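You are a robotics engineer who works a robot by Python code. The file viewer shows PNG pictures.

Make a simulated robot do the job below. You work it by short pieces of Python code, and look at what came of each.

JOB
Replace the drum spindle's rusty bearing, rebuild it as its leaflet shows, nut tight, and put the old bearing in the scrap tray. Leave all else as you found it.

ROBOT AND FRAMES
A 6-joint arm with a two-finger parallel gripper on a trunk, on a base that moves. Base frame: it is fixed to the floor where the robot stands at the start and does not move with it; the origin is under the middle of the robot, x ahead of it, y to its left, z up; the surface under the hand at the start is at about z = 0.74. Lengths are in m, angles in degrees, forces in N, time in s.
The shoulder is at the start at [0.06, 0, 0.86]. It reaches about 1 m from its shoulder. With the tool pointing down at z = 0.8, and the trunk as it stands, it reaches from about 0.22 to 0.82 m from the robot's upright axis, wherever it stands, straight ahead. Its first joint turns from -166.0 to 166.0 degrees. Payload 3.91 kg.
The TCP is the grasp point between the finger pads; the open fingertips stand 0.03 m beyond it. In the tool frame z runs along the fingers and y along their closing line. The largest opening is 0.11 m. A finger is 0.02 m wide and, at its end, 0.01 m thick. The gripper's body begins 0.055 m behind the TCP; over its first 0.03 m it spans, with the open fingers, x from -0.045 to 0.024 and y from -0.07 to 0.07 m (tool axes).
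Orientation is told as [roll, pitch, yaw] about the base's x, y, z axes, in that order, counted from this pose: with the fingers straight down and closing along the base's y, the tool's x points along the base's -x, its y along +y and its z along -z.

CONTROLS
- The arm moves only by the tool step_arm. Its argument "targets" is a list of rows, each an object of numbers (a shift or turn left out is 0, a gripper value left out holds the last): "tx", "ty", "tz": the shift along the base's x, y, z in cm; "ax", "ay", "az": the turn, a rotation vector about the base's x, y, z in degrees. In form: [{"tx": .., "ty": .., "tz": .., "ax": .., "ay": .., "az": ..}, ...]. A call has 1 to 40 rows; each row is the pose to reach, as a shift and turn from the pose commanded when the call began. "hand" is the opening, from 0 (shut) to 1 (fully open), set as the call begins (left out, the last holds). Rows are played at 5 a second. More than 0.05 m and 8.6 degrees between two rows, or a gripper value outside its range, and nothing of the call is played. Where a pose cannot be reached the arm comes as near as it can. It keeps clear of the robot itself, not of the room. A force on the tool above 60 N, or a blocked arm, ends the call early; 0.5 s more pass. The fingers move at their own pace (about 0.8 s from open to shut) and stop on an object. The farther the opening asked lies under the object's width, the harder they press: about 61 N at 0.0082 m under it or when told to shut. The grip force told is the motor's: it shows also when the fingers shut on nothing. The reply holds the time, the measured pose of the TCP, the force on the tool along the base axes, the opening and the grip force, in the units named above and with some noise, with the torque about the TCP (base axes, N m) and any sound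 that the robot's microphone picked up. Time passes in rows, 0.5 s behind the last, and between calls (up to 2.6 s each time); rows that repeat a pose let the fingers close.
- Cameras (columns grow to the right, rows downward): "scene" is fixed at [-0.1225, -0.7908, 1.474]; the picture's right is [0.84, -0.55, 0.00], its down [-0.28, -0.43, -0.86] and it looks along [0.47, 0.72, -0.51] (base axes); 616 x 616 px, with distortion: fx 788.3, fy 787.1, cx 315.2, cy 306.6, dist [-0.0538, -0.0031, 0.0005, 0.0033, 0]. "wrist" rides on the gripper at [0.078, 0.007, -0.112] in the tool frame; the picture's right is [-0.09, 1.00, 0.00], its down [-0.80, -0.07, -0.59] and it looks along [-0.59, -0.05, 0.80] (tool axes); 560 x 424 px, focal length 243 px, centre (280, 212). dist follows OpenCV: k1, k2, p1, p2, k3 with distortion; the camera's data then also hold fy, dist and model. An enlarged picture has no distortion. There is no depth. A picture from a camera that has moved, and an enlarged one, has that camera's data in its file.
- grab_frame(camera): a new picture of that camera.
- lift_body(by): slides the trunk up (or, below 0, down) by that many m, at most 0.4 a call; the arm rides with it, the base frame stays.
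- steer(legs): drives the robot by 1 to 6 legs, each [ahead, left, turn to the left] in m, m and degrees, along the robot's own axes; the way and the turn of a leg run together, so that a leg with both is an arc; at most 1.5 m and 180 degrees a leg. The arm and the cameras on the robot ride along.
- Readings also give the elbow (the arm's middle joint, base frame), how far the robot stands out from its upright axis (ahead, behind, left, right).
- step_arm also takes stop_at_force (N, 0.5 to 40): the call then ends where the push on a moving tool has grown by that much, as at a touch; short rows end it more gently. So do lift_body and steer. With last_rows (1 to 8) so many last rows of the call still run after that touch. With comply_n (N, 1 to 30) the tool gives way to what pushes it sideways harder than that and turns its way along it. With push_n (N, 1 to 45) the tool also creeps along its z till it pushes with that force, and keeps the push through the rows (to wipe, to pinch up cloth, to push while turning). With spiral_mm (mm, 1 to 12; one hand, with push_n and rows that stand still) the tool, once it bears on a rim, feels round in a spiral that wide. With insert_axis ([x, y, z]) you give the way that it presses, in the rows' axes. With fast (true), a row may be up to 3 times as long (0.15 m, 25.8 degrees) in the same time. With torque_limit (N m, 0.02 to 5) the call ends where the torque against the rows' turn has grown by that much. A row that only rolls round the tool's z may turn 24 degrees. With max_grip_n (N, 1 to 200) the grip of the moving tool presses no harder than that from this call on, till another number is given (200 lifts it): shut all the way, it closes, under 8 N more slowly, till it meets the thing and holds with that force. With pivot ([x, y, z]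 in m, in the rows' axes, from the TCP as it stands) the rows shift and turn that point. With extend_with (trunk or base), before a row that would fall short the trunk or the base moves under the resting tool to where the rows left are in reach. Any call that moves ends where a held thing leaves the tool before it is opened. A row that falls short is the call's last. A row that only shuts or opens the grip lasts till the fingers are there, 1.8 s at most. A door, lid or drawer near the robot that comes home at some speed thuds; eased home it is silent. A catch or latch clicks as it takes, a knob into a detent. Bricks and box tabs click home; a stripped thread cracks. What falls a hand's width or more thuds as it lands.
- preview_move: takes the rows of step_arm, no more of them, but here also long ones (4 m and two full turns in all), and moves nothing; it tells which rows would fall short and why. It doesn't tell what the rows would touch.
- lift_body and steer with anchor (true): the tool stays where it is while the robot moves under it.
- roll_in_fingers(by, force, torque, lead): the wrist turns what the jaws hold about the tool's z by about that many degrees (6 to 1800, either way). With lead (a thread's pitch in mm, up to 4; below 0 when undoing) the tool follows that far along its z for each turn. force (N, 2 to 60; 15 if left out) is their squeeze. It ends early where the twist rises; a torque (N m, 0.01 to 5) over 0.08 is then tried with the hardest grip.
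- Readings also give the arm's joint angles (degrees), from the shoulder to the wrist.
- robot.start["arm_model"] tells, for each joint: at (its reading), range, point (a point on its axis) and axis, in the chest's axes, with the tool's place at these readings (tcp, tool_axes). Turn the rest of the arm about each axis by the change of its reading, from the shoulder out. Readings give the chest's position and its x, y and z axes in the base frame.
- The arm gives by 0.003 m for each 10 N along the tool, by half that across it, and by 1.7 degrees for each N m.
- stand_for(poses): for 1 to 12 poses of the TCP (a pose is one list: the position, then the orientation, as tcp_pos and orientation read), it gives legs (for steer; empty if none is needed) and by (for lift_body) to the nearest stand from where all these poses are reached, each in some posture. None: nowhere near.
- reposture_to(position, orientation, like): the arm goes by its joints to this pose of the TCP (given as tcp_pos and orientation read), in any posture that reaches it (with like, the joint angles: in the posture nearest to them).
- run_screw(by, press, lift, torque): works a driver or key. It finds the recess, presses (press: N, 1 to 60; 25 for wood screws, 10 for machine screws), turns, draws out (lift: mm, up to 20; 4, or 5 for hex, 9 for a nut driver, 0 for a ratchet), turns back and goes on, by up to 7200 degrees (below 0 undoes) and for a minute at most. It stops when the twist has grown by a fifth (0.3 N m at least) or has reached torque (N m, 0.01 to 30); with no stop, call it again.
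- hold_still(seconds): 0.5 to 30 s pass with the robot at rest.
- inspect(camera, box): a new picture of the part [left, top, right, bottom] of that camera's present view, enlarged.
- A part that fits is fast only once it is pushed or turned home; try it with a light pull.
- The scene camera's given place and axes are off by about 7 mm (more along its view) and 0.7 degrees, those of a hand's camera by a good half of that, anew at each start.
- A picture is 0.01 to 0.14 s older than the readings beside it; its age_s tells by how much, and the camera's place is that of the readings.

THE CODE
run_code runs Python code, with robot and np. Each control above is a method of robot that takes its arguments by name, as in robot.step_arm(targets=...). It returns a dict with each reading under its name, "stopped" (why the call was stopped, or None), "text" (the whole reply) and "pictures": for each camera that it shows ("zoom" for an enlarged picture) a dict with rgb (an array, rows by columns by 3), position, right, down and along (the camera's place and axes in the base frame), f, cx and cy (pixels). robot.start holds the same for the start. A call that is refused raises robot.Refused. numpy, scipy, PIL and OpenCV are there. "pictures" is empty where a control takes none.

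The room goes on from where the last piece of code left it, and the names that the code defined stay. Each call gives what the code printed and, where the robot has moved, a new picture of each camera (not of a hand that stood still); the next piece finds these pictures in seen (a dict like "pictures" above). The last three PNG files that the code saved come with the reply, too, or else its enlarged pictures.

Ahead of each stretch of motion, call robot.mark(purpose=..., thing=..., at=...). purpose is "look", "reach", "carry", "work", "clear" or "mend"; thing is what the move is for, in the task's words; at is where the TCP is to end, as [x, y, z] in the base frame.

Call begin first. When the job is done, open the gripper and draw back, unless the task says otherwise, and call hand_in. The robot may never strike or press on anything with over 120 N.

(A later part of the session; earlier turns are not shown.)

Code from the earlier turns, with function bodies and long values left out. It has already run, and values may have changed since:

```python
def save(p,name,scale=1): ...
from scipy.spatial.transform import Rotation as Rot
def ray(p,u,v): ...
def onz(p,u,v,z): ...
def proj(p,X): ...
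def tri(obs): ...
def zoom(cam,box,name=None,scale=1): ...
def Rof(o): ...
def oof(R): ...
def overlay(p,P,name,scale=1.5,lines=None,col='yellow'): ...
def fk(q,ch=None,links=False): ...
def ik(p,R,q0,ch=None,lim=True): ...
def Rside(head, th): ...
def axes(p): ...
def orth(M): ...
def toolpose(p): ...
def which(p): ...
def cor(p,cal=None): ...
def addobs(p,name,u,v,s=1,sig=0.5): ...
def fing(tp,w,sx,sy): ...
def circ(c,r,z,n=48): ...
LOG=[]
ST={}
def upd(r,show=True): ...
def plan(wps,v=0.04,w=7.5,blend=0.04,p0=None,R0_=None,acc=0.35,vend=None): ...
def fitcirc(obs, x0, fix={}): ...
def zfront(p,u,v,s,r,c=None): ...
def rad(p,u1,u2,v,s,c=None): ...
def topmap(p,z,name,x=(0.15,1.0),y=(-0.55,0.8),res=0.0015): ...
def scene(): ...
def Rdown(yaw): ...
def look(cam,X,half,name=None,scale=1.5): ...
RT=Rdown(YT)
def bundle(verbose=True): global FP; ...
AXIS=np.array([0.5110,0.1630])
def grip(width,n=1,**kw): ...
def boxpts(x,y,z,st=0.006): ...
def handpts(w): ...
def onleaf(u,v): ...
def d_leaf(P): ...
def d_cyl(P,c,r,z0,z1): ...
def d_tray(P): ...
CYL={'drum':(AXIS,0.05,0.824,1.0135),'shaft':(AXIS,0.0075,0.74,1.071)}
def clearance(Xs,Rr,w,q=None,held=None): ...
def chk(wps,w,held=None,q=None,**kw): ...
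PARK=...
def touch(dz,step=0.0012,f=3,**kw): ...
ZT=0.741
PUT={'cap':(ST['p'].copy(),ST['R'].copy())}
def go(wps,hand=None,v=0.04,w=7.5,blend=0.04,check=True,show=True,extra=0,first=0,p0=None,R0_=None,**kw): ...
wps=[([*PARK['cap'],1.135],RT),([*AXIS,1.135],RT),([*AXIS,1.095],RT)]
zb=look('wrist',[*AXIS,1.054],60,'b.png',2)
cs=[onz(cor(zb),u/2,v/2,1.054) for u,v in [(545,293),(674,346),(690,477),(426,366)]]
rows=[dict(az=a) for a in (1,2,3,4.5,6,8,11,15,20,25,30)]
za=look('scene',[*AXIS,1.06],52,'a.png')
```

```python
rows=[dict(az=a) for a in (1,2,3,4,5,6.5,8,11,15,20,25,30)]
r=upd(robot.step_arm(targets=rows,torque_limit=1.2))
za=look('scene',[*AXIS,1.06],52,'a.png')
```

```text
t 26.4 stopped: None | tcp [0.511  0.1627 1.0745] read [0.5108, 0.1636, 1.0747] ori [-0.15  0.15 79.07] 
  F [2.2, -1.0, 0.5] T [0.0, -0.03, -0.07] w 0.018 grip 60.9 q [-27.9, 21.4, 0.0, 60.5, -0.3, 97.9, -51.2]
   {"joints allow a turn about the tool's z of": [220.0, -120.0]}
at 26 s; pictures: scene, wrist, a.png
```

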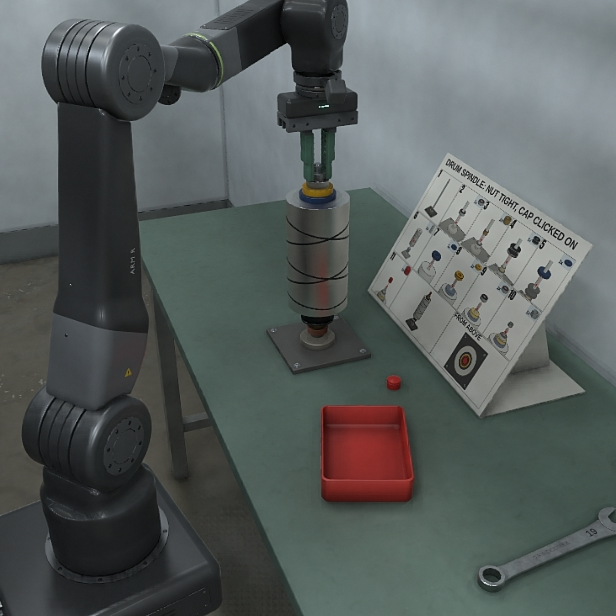

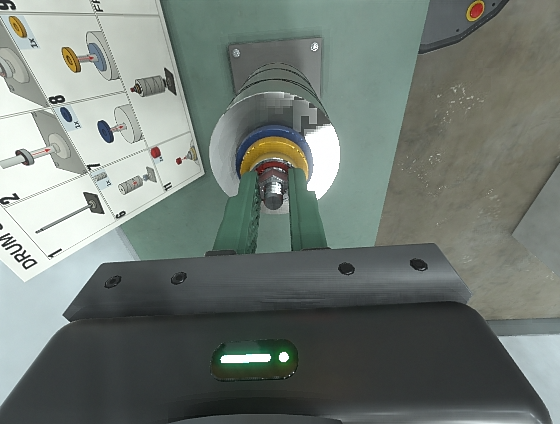

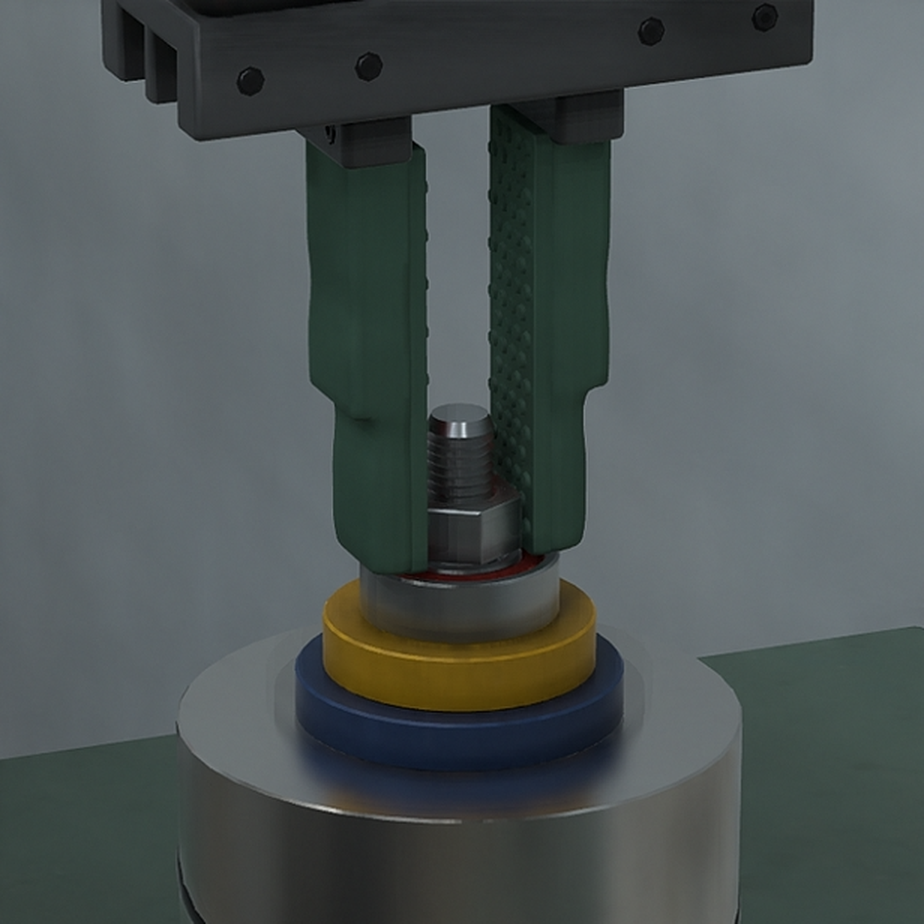

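```python
robot.mark(purpose='work',thing='nut',at=[*AXIS,1.10])
r=upd(robot.roll_in_fingers(by=-720,lead=-1.75,force=20))
print(r['text'])
za=look('scene',[*AXIS,1.06],52,'a.png')
```

```text
t 81.2 stopped: None | tcp [0.5114 0.1634 1.0786] read [0.5115, 0.1644, 1.079] ori [-0.45 -0.08 79.31] 
  F [0.6, 0.6, -1.0] T [0.02, 0.02, 0.01] w 0.0294 grip 0.1 q [-27.8, 21.4, 0.0, 59.9, -0.2, 98.4, -51.6]
   {'mean force': [-0.45, 0.17, -0.39], 'fingers rolled': -720.0, 'strokes': 6}
time_s: 81.2
tcp_pos: [0.5115, 0.1644, 1.079]
orientation: [-0.4, -0.1, 79.4]
wrist_force: [0.6, 0.6, -1.0]
mean force: [-0.45, 0.17, -0.39]
wrist_torque: [0.02, 0.02, 0.01]
gripper_width: 0.0294
grip_force: 0.1
joint angles: [-27.8, 21.4, 0.0, 59.9, -0.2, 98.4, -51.6]
elbow: [0.1541, 0.0516, 1.2798]
trunk travel left (down, up): [-0.275, 0.265]
robot x, y, heading: [0.0016, 0.0006, -0.1]
stands out: [0.571, 0.28, 0.28, 0.28]
chest position: [0.0009, 0.0008, 0.8591]
chest axes: [[1.0, 0.0, -0.0008], [0.0, 1.0, -0.0006], [0.0008, 0.0006, 1.0]]
fingers rolled: -720.0
strokes: 6
at 81 s; pictures: scene, wrist, a.png
```

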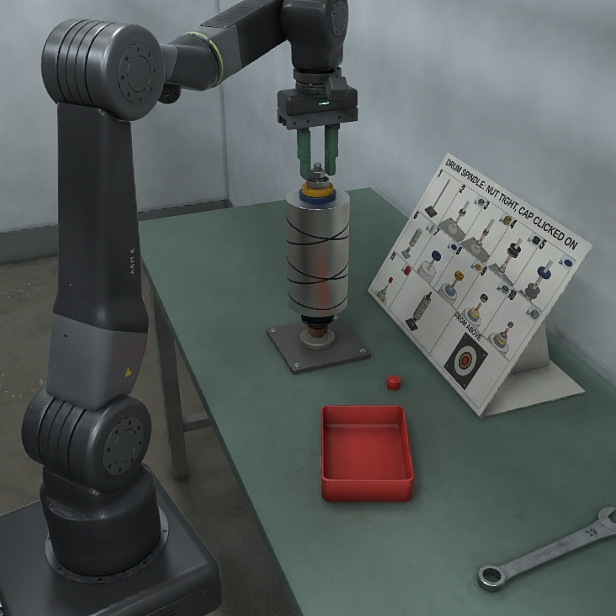

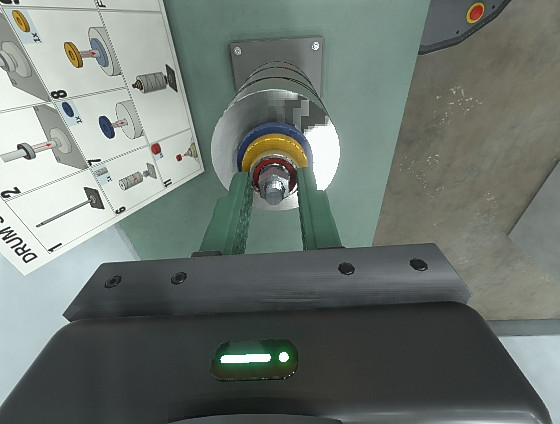

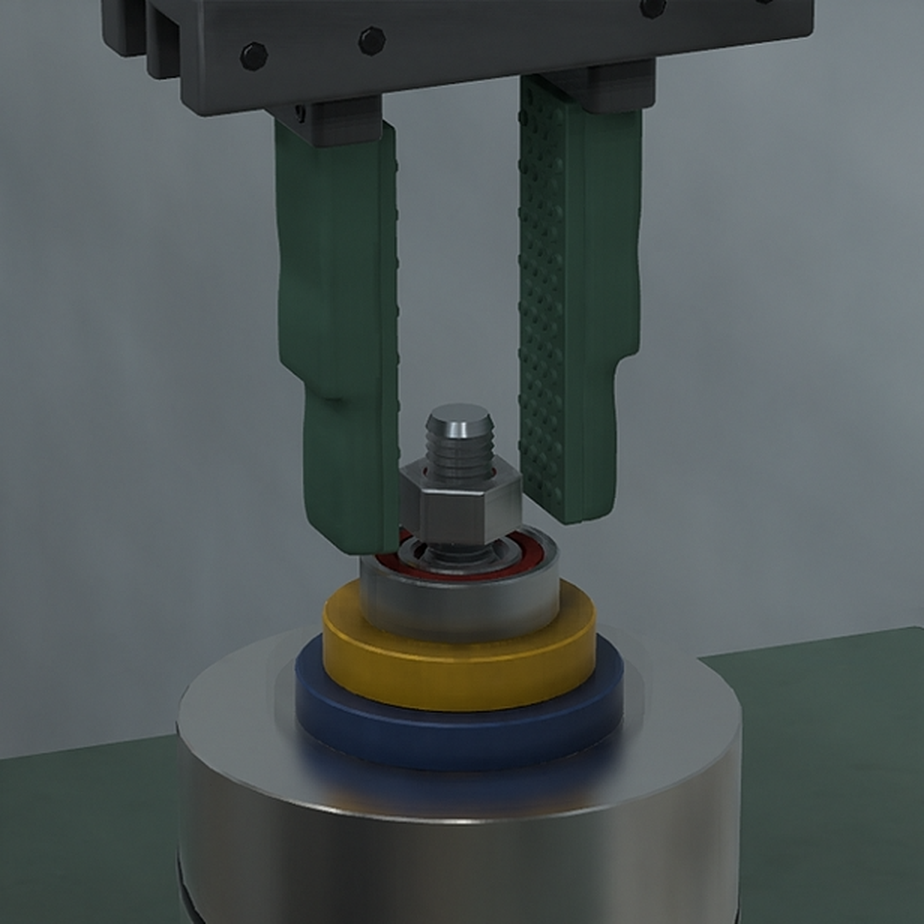

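```python
import time
t_=time.time()
r=upd(robot.roll_in_fingers(by=-1800,lead=-1.75,force=20))
print(time.time()-t_)
za=look('scene',[*AXIS,1.06],52,'a.png')
```

```text
t 136.3 stopped: it has come off its thread and is still held | tcp [0.511  0.1625 1.0883] read [0.5112, 0.1629, 1.0883] ori [  -0.3    -0.22 -179.94] 
  F [-0.3, 0.0, 0.1] T [-0.01, -0.05, 0.0] w 0.0186 grip 16.9 q [-27.6, 21.4, 0.0, 58.3, 0.3, 100.1, -152.4]
   {'fingers rolled': -820.0, 'strokes': 6}
58.846843242645264
at 136 s; pictures: scene, wrist, a.png
```

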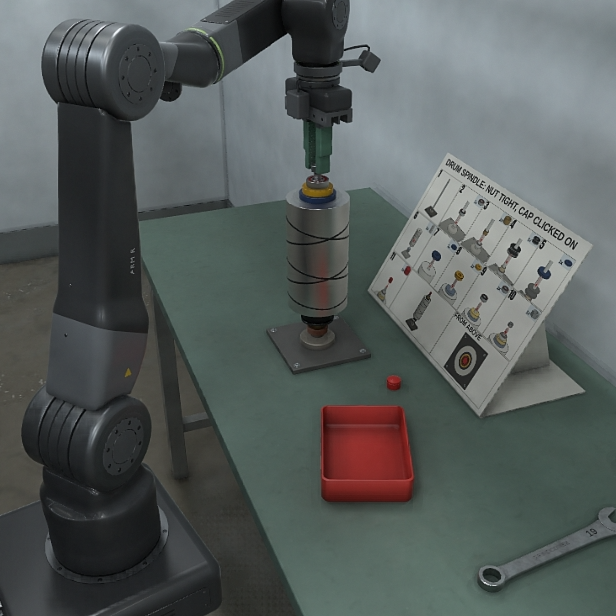

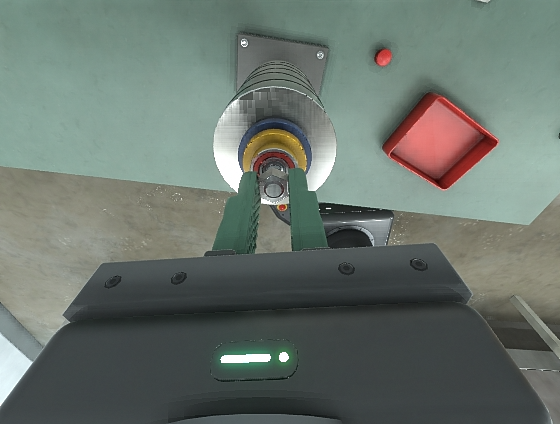

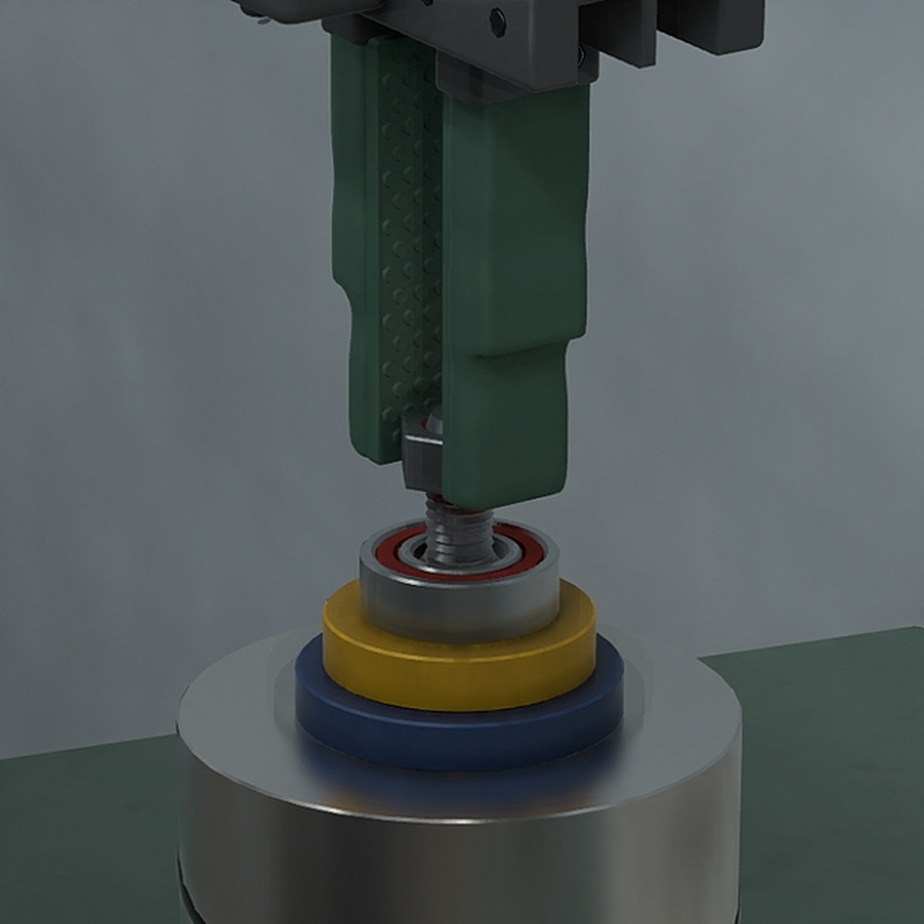

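```python
CYL['cap']=(PUT['cap'][0][:2],0.011,ZT,ZT+0.018)
robot.mark(purpose='carry',thing='nut',at=[0.49,-0.005,0.772])
r=upd(robot.step_arm(targets=[dict(tz=z) for z in (0.3,0.7,1.2,1.7,2.2)],stop_at_force=8))
assert r['stopped'] is None
PARK['nut']=np.array([0.49,-0.005])
RF=Rdown(145)
wps=[([*ST['p'][:2],1.125],None),([*PARK['nut'],1.125],Rdown(160)),([*PARK['nut'],0.776],RF)]
chk(wps,0.019,blend=[0.012,0.13])
za=look('scene',[*AXIS,1.07],52,'a.png')
```

```text
t 137.7 stopped: None | tcp [0.5102 0.163  1.1101] read [0.5104, 0.1644, 1.1094] ori [  -0.25   -0.19 -179.99] 
  F [0.3, 0.7, 0.0] T [0.01, -0.03, -0.01] w 0.0181 grip 55.0 q [-27.6, 21.6, 0.0, 54.5, 0.2, 103.8, -152.4]
   {"joints allow a turn about the tool's z of": [320.0, -20.0]}
15 rows
clear mm: {'finger-table': 5, 'finger-shaft': 21, 'finger-cap': 25} 
 q min [ -27.   15.    0.   52.   -0.   50. -153.    0.] max [  -8.    31.7    0.    98.6    0.3  105.9 -136.9    0. ]
at 138 s; pictures: scene, wrist, a.png
```

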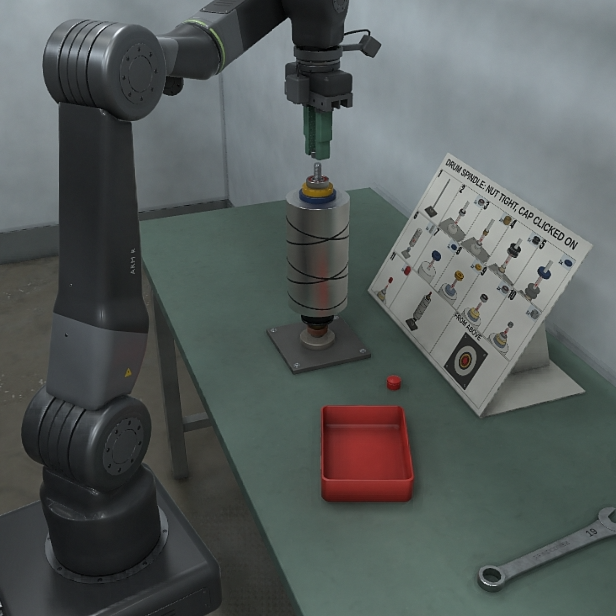

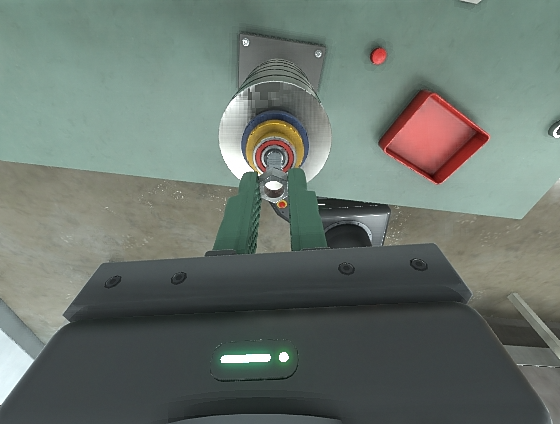

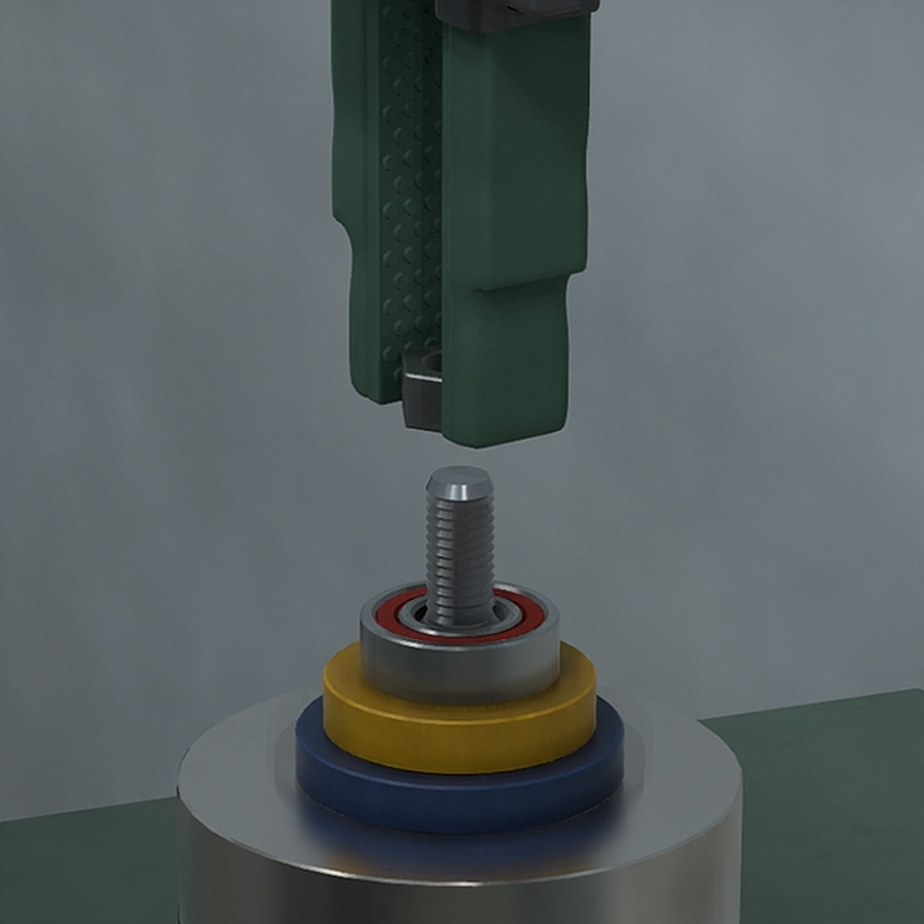

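```python
zb=look('wrist',ST['p']+[0,0,-0.025],50,'b.png',2)
wps=[([*PARK['nut'],1.118],Rdown(165)),([*PARK['nut'],0.776],RF)]
r=go(wps,blend=0.13)
r=touch(-0.010)
za=look('scene',[*PARK['nut'],0.76],52,'a.png');zb=look('wrist',ST['p']+[0,0,-0.025],50,'c.png',2)
```

```text
14 rows
t 140.9 stopped: None | tcp [ 0.4903 -0.0058  0.7762] read [0.4901, -0.0052, 0.7758] ori [  0.12   0.04 145.2 ] 
  F [-0.1, -0.8, 0.3] T [-0.03, -0.01, 0.0] w 0.0181 grip 55.2 q [-8.0, 31.5, 0.0, 98.9, -0.2, 49.6, -137.1]
   {"joints allow a turn about the tool's z of": [310.0, -30.0]}
t 142.8 stopped: stopped in row 7: the force on the tool changed by as much as was asked; the commanded pose now lies on the row's line, as far along as the tool got | tcp [ 0.4912 -0.006   0.7726] read [0.4912, -0.0042, 0.7707] ori [  0.18  -0.04 145.25] 
  F [-0.8, -0.1, 0.1] T [0.01, 0.01, 0.0] w 0.0181 grip 54.2 q [-8.1, 32.1, 0.0, 99.0, -0.2, 48.9, -137.0]
   {"joints allow a turn about the tool's z of": [310.0, -30.0], 'stopped in row 7': "the force on the tool changed by as much as was asked; the commanded pose now lies on the row's line, as far along as the tool got"}
at 143 s; pictures: scene, wrist, b.png, a.png, c.png
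```

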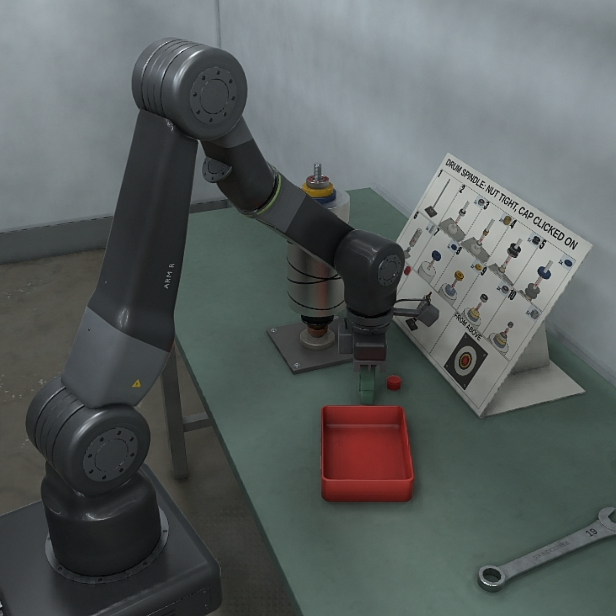

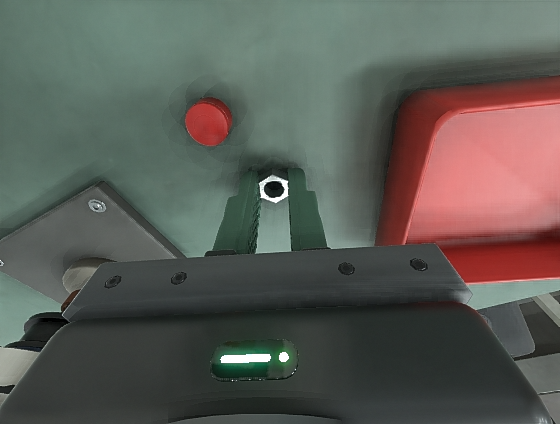

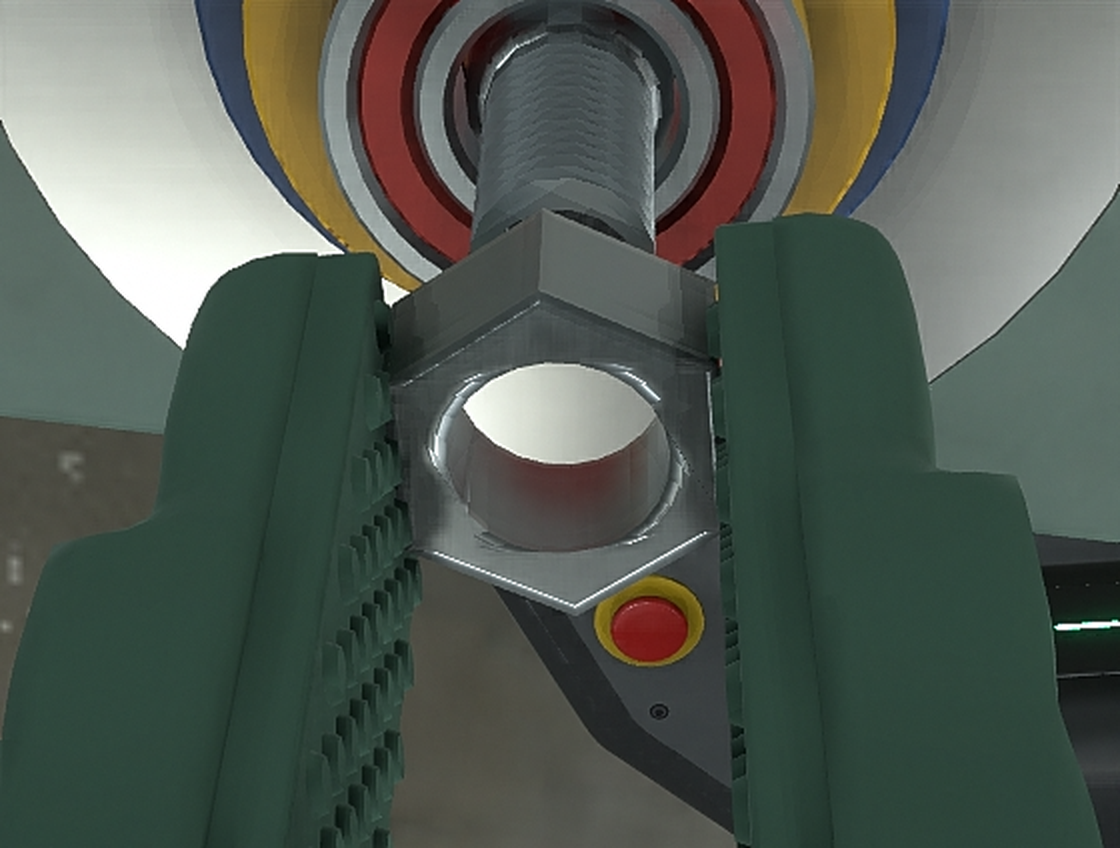

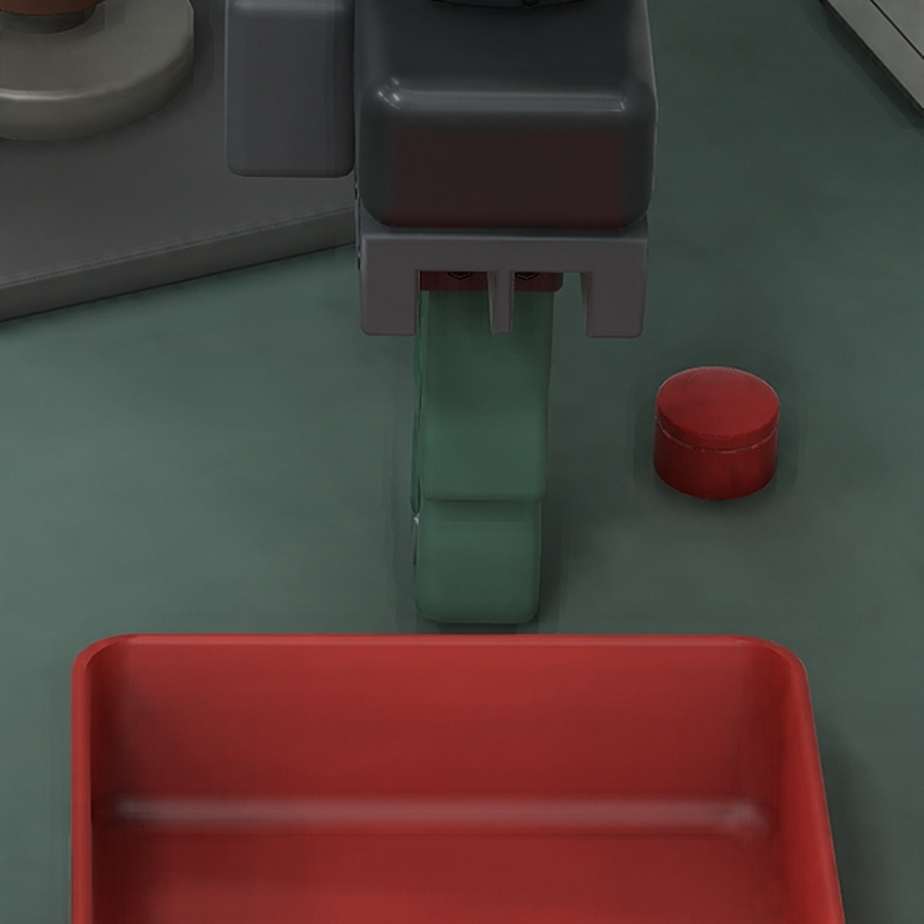

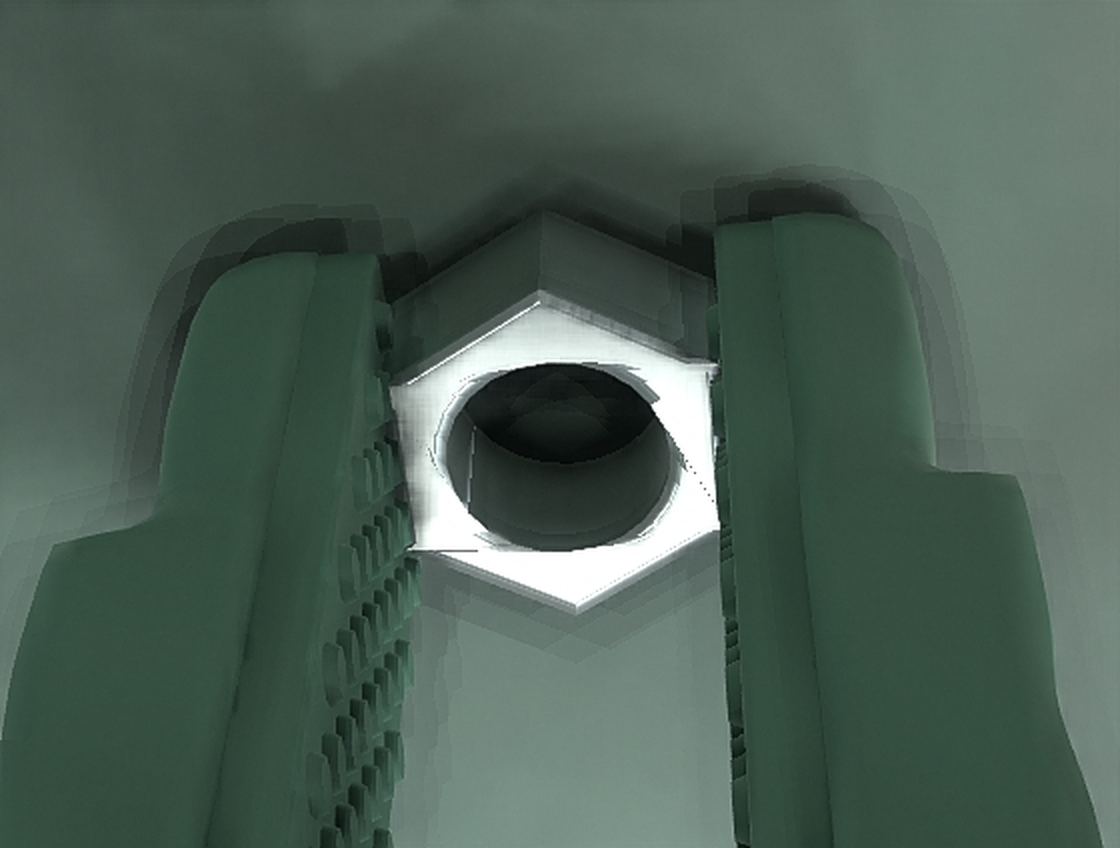

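```python
PUT['nut']=(ST['p'].copy(),ST['R'].copy());CYL['nut']=(PUT['nut'][0][:2],0.011,ZT,ZT+0.011)
AXIS=np.array([0.5110,0.1628])
robot.mark(purpose='clear',thing='nut',at=[*ST['p']])
r=grip(0.048)
wps=[([*PARK['nut'],1.128],RF),([*AXIS,1.128],RF),([*AXIS,1.065],RF)]
chk(wps,0.05,blend=[0.10,0.03])
robot.mark(purpose='reach',thing='upper bearing',at=[*AXIS,1.065])
r=go(wps,blend=[0.10,0.03])
za=look('scene',[*AXIS,1.05],52,'a.png');zb=look('wrist',[*AXIS,1.04],70,'b.png',2)
```

```text
t 143.5 stopped: None | tcp [ 0.4897 -0.0051  0.7714] read [0.4902, -0.0048, 0.7692] ori [  0.22  -0.08 145.21] 
  F [-0.5, -0.5, -0.2] T [0.0, 0.01, -0.01] w 0.0479 grip 0.0 q [-8.1, 32.2, 0.0, 99.1, -0.2, 48.8, -137.0]
   {'mean force': [0.07, 0.1, 0.29], "joints allow a turn about the tool's z of": [310.0, -30.0]}
16 rows
clear mm: {'finger-table': 13, 'finger-nut': 14, 'finger-shaft': 17, 'finger-drum': 21, 'finger-cap': 24, 'finger-tray': 32} 
 q min [ -28.   15.    0.   53.   -0.   51. -137.    0.] max [  -8.1   30.8    0.    98.2    0.   106.3 -117.4    0. ]
16 rows
t 147.1 stopped: None | tcp [0.5107 0.1621 1.0644] read [0.5113, 0.1625, 1.0631] ori [ -0.38   0.28 144.89] 
  F [-0.6, 0.4, 0.3] T [0.01, 0.02, 0.02] w 0.0479 grip 0.3 q [-27.7, 21.2, 0.0, 62.5, -0.1, 95.7, -117.2]
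   {"joints allow a turn about the tool's z of": [290.0, -50.0]}
at 147 s; pictures: scene, wrist, a.png, b.png
```

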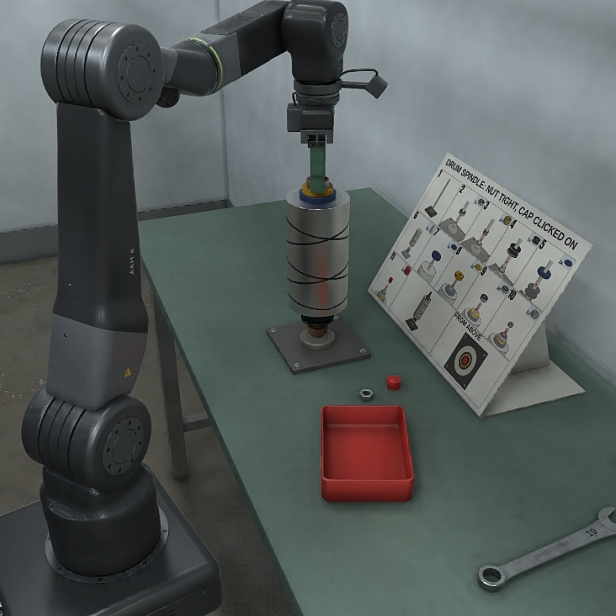

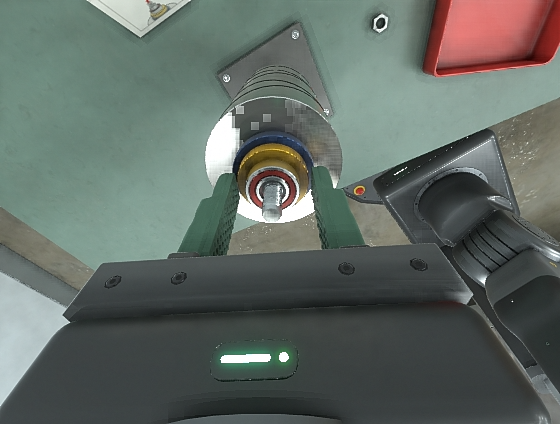

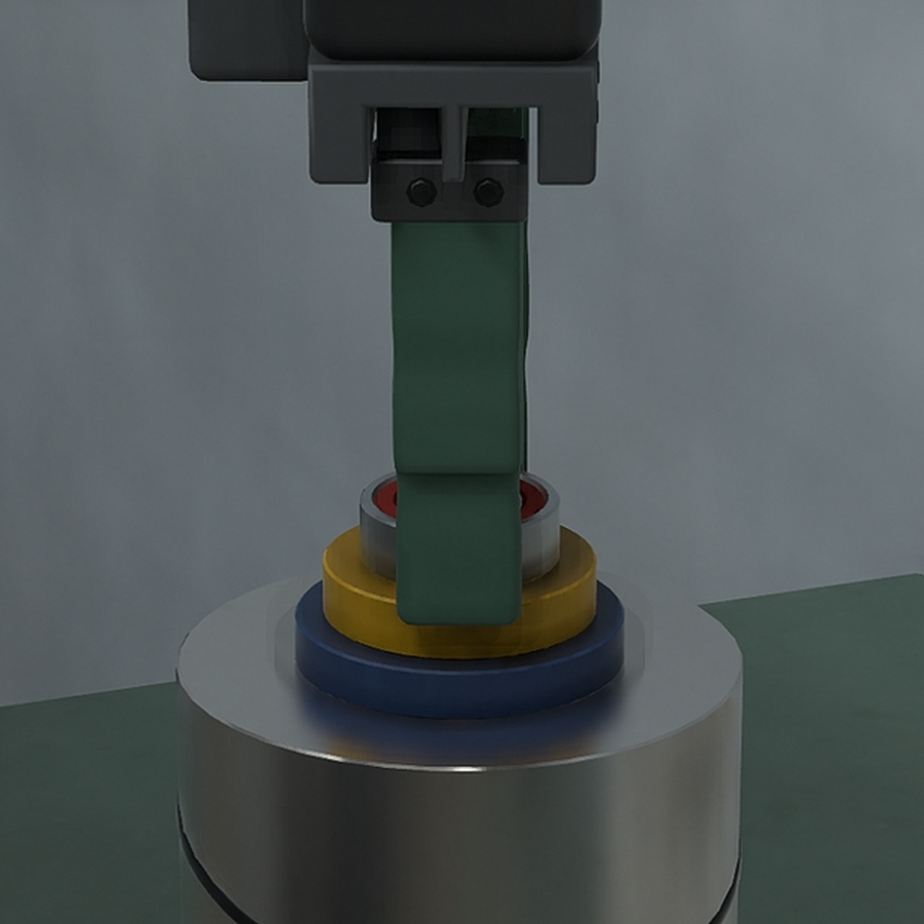

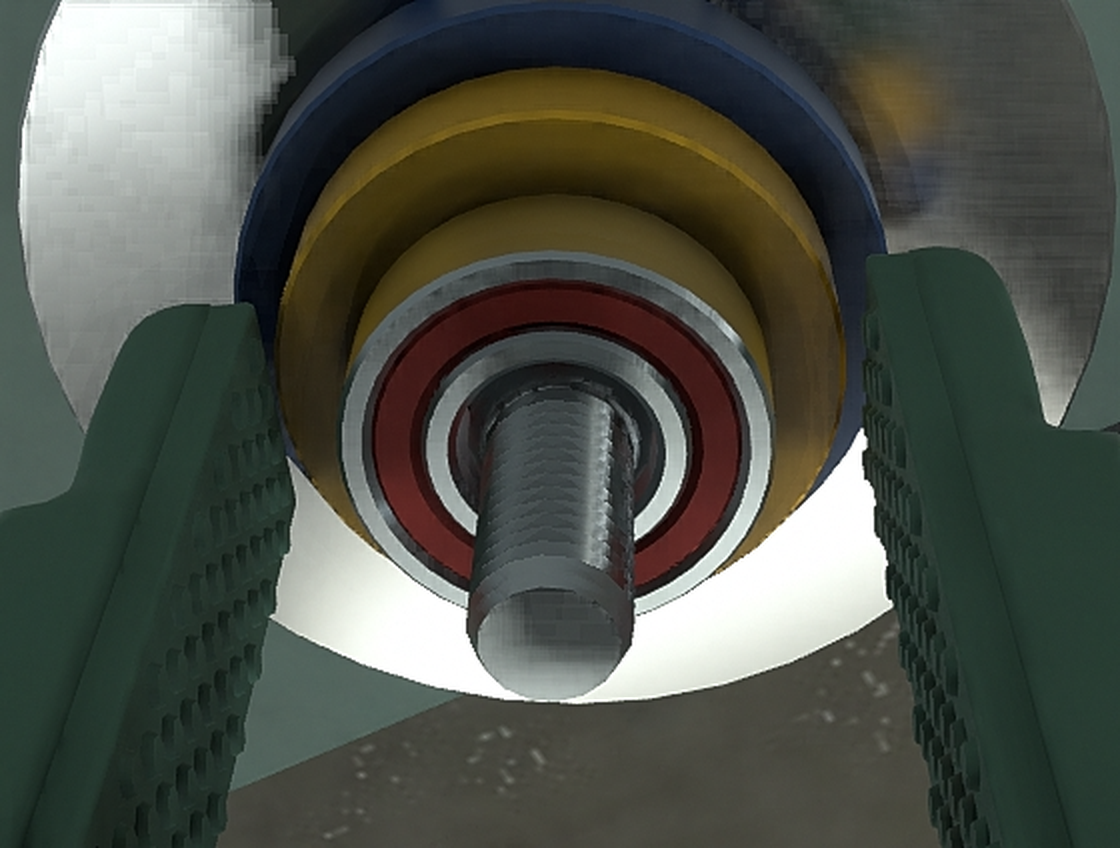

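```python
r=grip(0.035-0.007)
G={'bearing':(ST['p'].copy(),ST['R'].copy())}
zb=look('wrist',[*AXIS,1.04],70,'b.png',2)
robot.mark(purpose='carry',thing='upper bearing',at=[*PARK['bearing'],0.773])
r=go([([*ST['p'][:2],1.115],None)],v=0.015)
za=look('scene',[*AXIS,1.06],52,'a.png');zb=look('wrist',[*AXIS,1.06],70,'c.png',2)
```

```text
t 148.1 stopped: None | tcp [0.5126 0.1608 1.0649] read [0.5114, 0.162, 1.0633] ori [ -0.23   0.23 144.91] 
  F [-0.2, -0.7, -0.2] T [0.03, -0.03, -0.02] w 0.0333 grip 36.2 q [-27.6, 21.3, 0.0, 62.3, -0.1, 96.0, -117.3]
   {'mean force': [0.18, -0.11, 0.06], "joints allow a turn about the tool's z of": [290.0, -50.0]}
6 rows
t 149.6 stopped: None | tcp [0.5118 0.1632 1.1143] read [0.5119, 0.1636, 1.1139] ori [ -0.3    0.27 144.93] 
  F [0.6, -0.7, 0.5] T [0.0, 0.03, -0.02] w 0.0333 grip 36.0 q [-27.7, 21.5, 0.0, 54.0, -0.2, 104.0, -117.2]
   {"joints allow a turn about the tool's z of": [290.0, -50.0]}
at 150 s; pictures: scene, wrist, b.png, a.png, c.png
```

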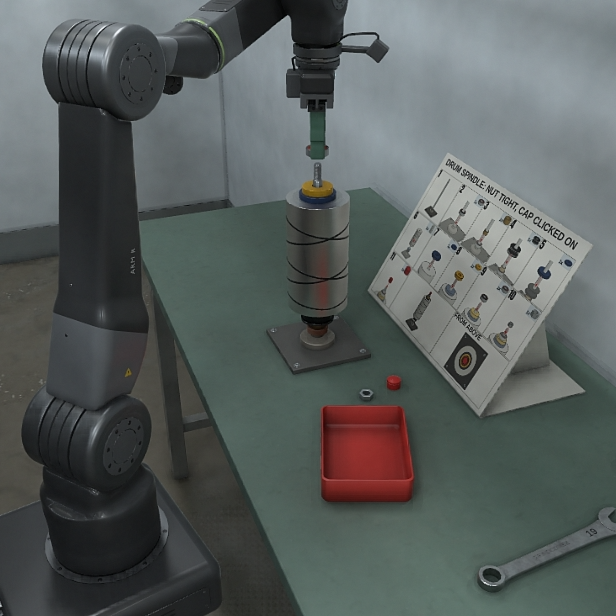

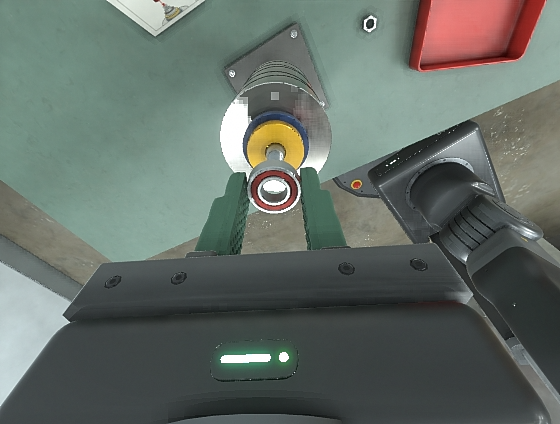

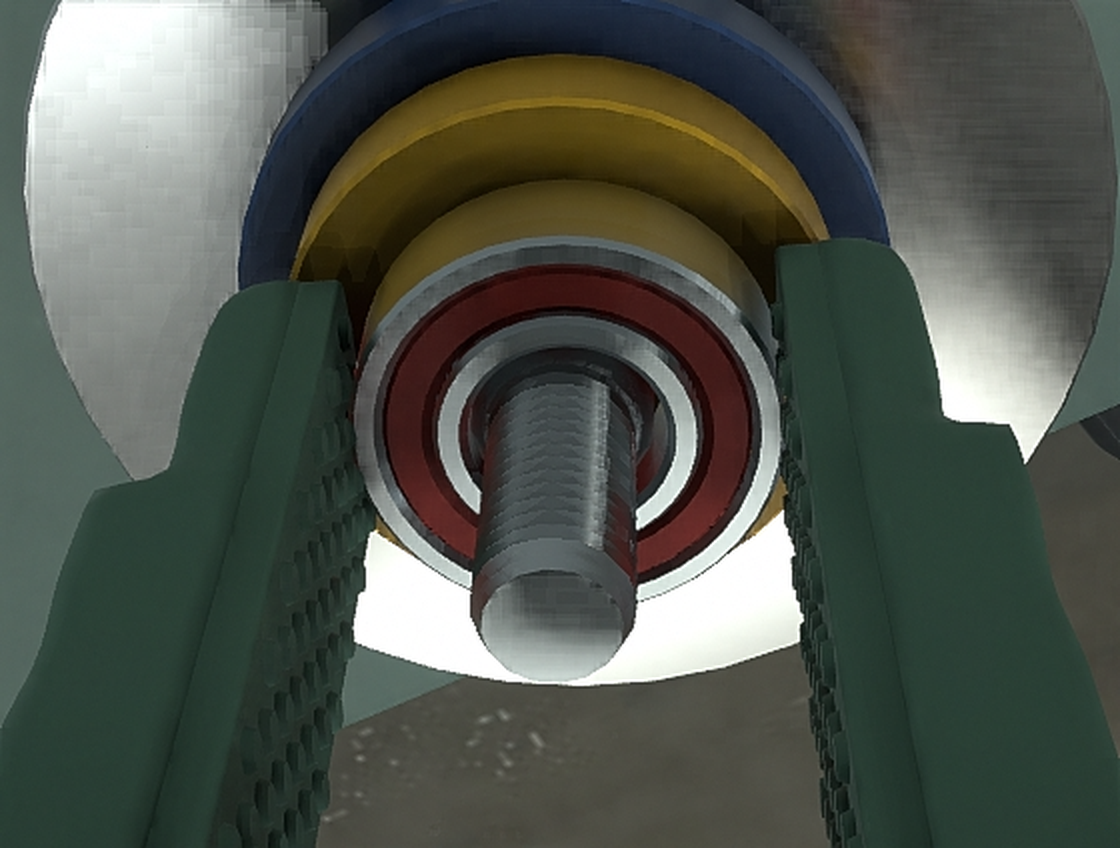

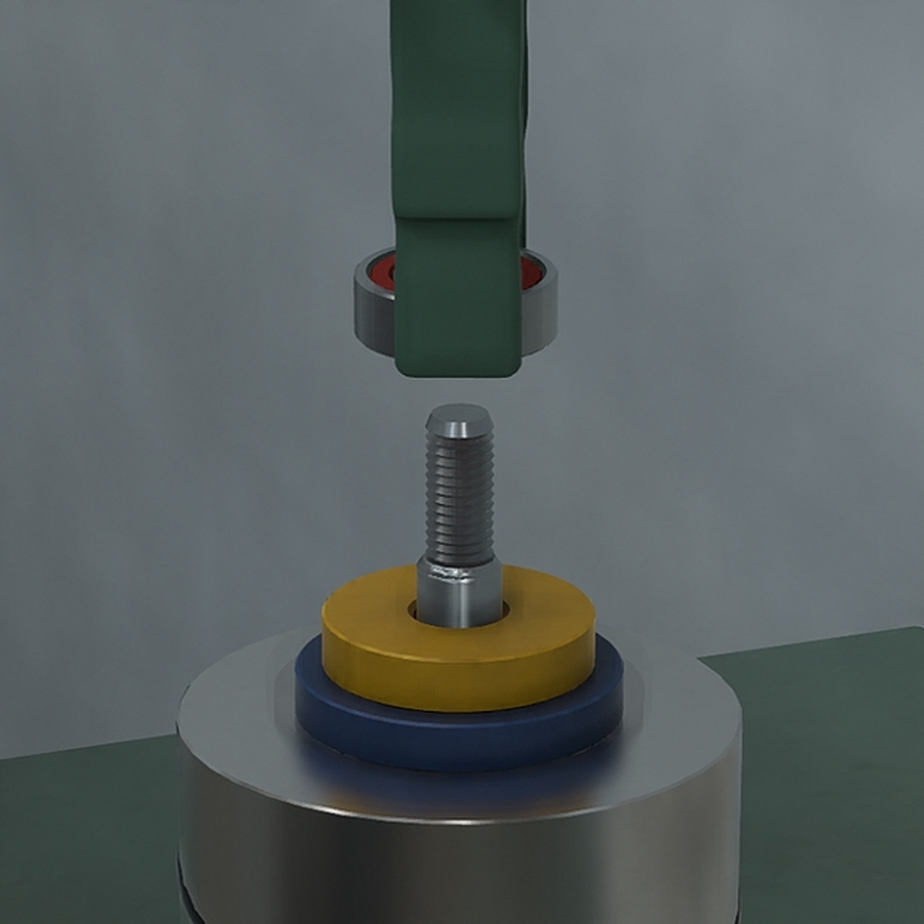

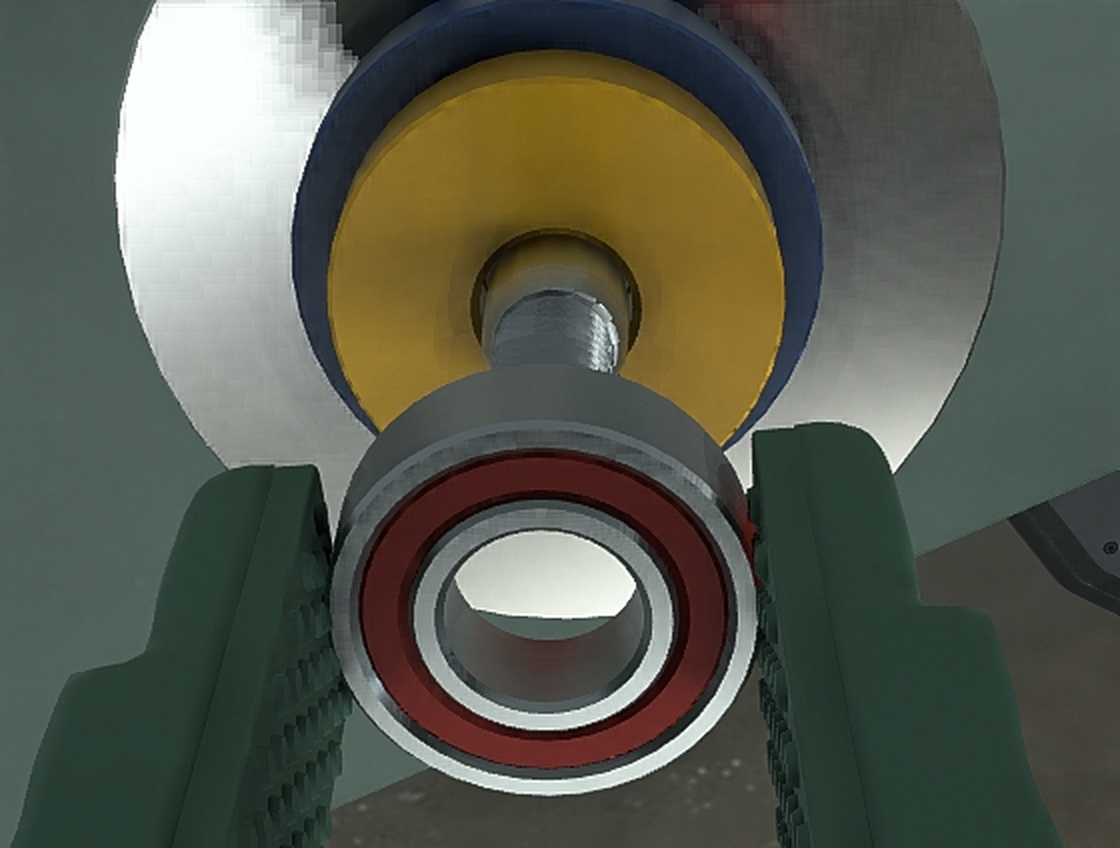

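```python
# track the commanded pose, blended a little with the (noisy) readings
ST['cp']=np.array([0.5119,0.1632,1.1144]);ST['cR']=RF.copy()
def meas(r):
    p=r['pictures'].get('wrist') if r.get('pictures') else None
    if p is None: p=robot.grab_frame(camera='wrist')['pictures']['wrist']
    a,R=toolpose(p);ST['w']=p
    return 0.5*(a+np.array(r['tcp_pos'])+[0,-0.0005,0.0007]),R
def upd(r,show=True,rows=None,gain=0.25):
    ST['r']=r;m,R=meas(r);ST['m'],ST['mR']=m,R
    LOG.append({k:v for k,v in r.items() if k!='pictures'})
    if rows is not None and r['stopped'] is None:
        L=rows[-1];ST['cp']=ST['cp']+np.array([L.get(k,0) for k in('tx','ty','tz')])/100
        ST['cR']=Rot.from_rotvec([L.get(k,0) for k in('ax','ay','az')],degrees=True).as_matrix()@ST['cR']
        err=m-ST['cp'];er=Rot.from_matrix(R@ST['cR'].T).as_rotvec()
        if np.linalg.norm(r['wrist_force'])>3: gain=0
        ST['cp']=ST['cp']+gain*err;ST['cR']=Rot.from_rotvec(er*gain*0.6).as_matrix()@ST['cR']
    elif rows is not None and "row's line" in r['stopped'] and all(set(x)<= {'tz'} for x in rows):
        err=m-ST['cp'];ST['cp']=np.r_[ST['cp'][:2]+gain*err[:2],m[2]];err[2]=0
    else:
        err=m-ST['cp'];ST['cp']=m.copy();ST['cR']=R.copy()
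    ST['p'],ST['R']=ST['cp'],ST['cR']
    if show:
        print('t',r.get('time_s'),'stopped:',(r['stopped'] or 'None')[:150],'\n  meas',m,'err mm',(err*1000).round(1),'ori',oof(R).round(2),'F',r.get('wrist_force'),'T',r.get('wrist_torque'),'w',r.get('gripper_width'),'grip',r.get('grip_force'),'q',r.get('joint angles'))
        known={'stopped','text','pictures','time_s','tcp_pos','orientation','wrist_force','wrist_torque','gripper_width','grip_force','joint angles','elbow','trunk travel left (down, up)','robot x, y, heading','stands out','chest position','chest axes',"joints allow a turn about the tool's z of"}
        ex={k:v for k,v in r.items() if k not in known and not k.startswith('stopped')}
        if ex: print('  ',ex)
    return r
ST['p'],ST['R']=ST['cp'],ST['cR']
def step(rows,show=True,**kw): return upd(robot.step_arm(targets=rows,**kw),show,rows)
def go(wps,hand=None,v=0.04,w=7.5,blend=0.04,check=True,show=True,extra=0,first=0,**kw):
    rows,Xs,Rr=plan(wps,v,w,blend);rows=[{}]*first+rows+[rows[-1]]*extra
    assert len(rows)<=40,len(rows)
    if check:
        t=robot.preview_move(targets=rows)['text']
        if 'every row is in reach' not in t: print('PREVIEW',t);raise RuntimeError('not in reach')
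    if hand is not None: kw['hand']=float(hand)
    return step(rows,show,**kw)
def grip(width,n=1,**kw): return step([{}]*n,hand=float(np.clip(width/0.11,0,1)),**kw)
def touch(dz,step_=0.0012,f=3,**kw):
    n=int(np.ceil(abs(dz)/step_));rows=[dict(tz=dz*100*(i+1)/n) for i in range(n)]
    return step(rows,stop_at_force=f,**kw)
def disc(r,z0,z1,R): 
    P=np.vstack([circ((0,0),r,z,16) for z in np.linspace(z0,z1,max(2,int((z1-z0)/0.02)))]);return P@R
wps=[([*PARK['bearing'],1.118],RF),([*PARK['bearing'],0.7765],RF)]
chk(wps,0.035,blend=0.10)
r=go(wps,blend=0.10)
r=touch(-0.009)
za=look('scene',[*PARK['bearing'],0.76],52,'a.png')
```

```text
14 rows
clear mm: {'finger-table': 5, 'finger-shaft': 14, 'finger-tray': 33, 'finger-nut': 40} 
 q min [ -27.    8.    0.   55.   -0.   46. -132.    0.] max [ -13.3   26.5    0.   107.3    0.   104.3 -118.2    0. ]
t 152.8 stopped: None 
  meas [0.4369 0.0212 0.7767] err mm [-0.1 -0.8  0.2] ori [ -0.33   0.29 144.9 ] F [0.5, 0.3, 0.3] T [0.0, 0.01, 0.0] w 0.0335 grip 35.9 q [-13.2, 26.3, 0.0, 107.8, -0.1, 45.5, -131.6]
t 154.8 stopped: stopped in row 8: the force on the tool changed by as much as was asked; the commanded pose now lies on the row's line, as far along as the tool got 
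  meas [0.4374 0.0204 0.7712] err mm [ 0.4 -1.4  0. ] ori [ -0.25   0.19 144.88] F [0.2, 0.3, -0.3] T [0.0, -0.02, -0.02] w 0.0335 grip 35.5 q [-13.2, 26.8, 0.0, 108.1, -0.1, 44.6, -131.6]
at 155 s; pictures: scene, wrist, a.png
```

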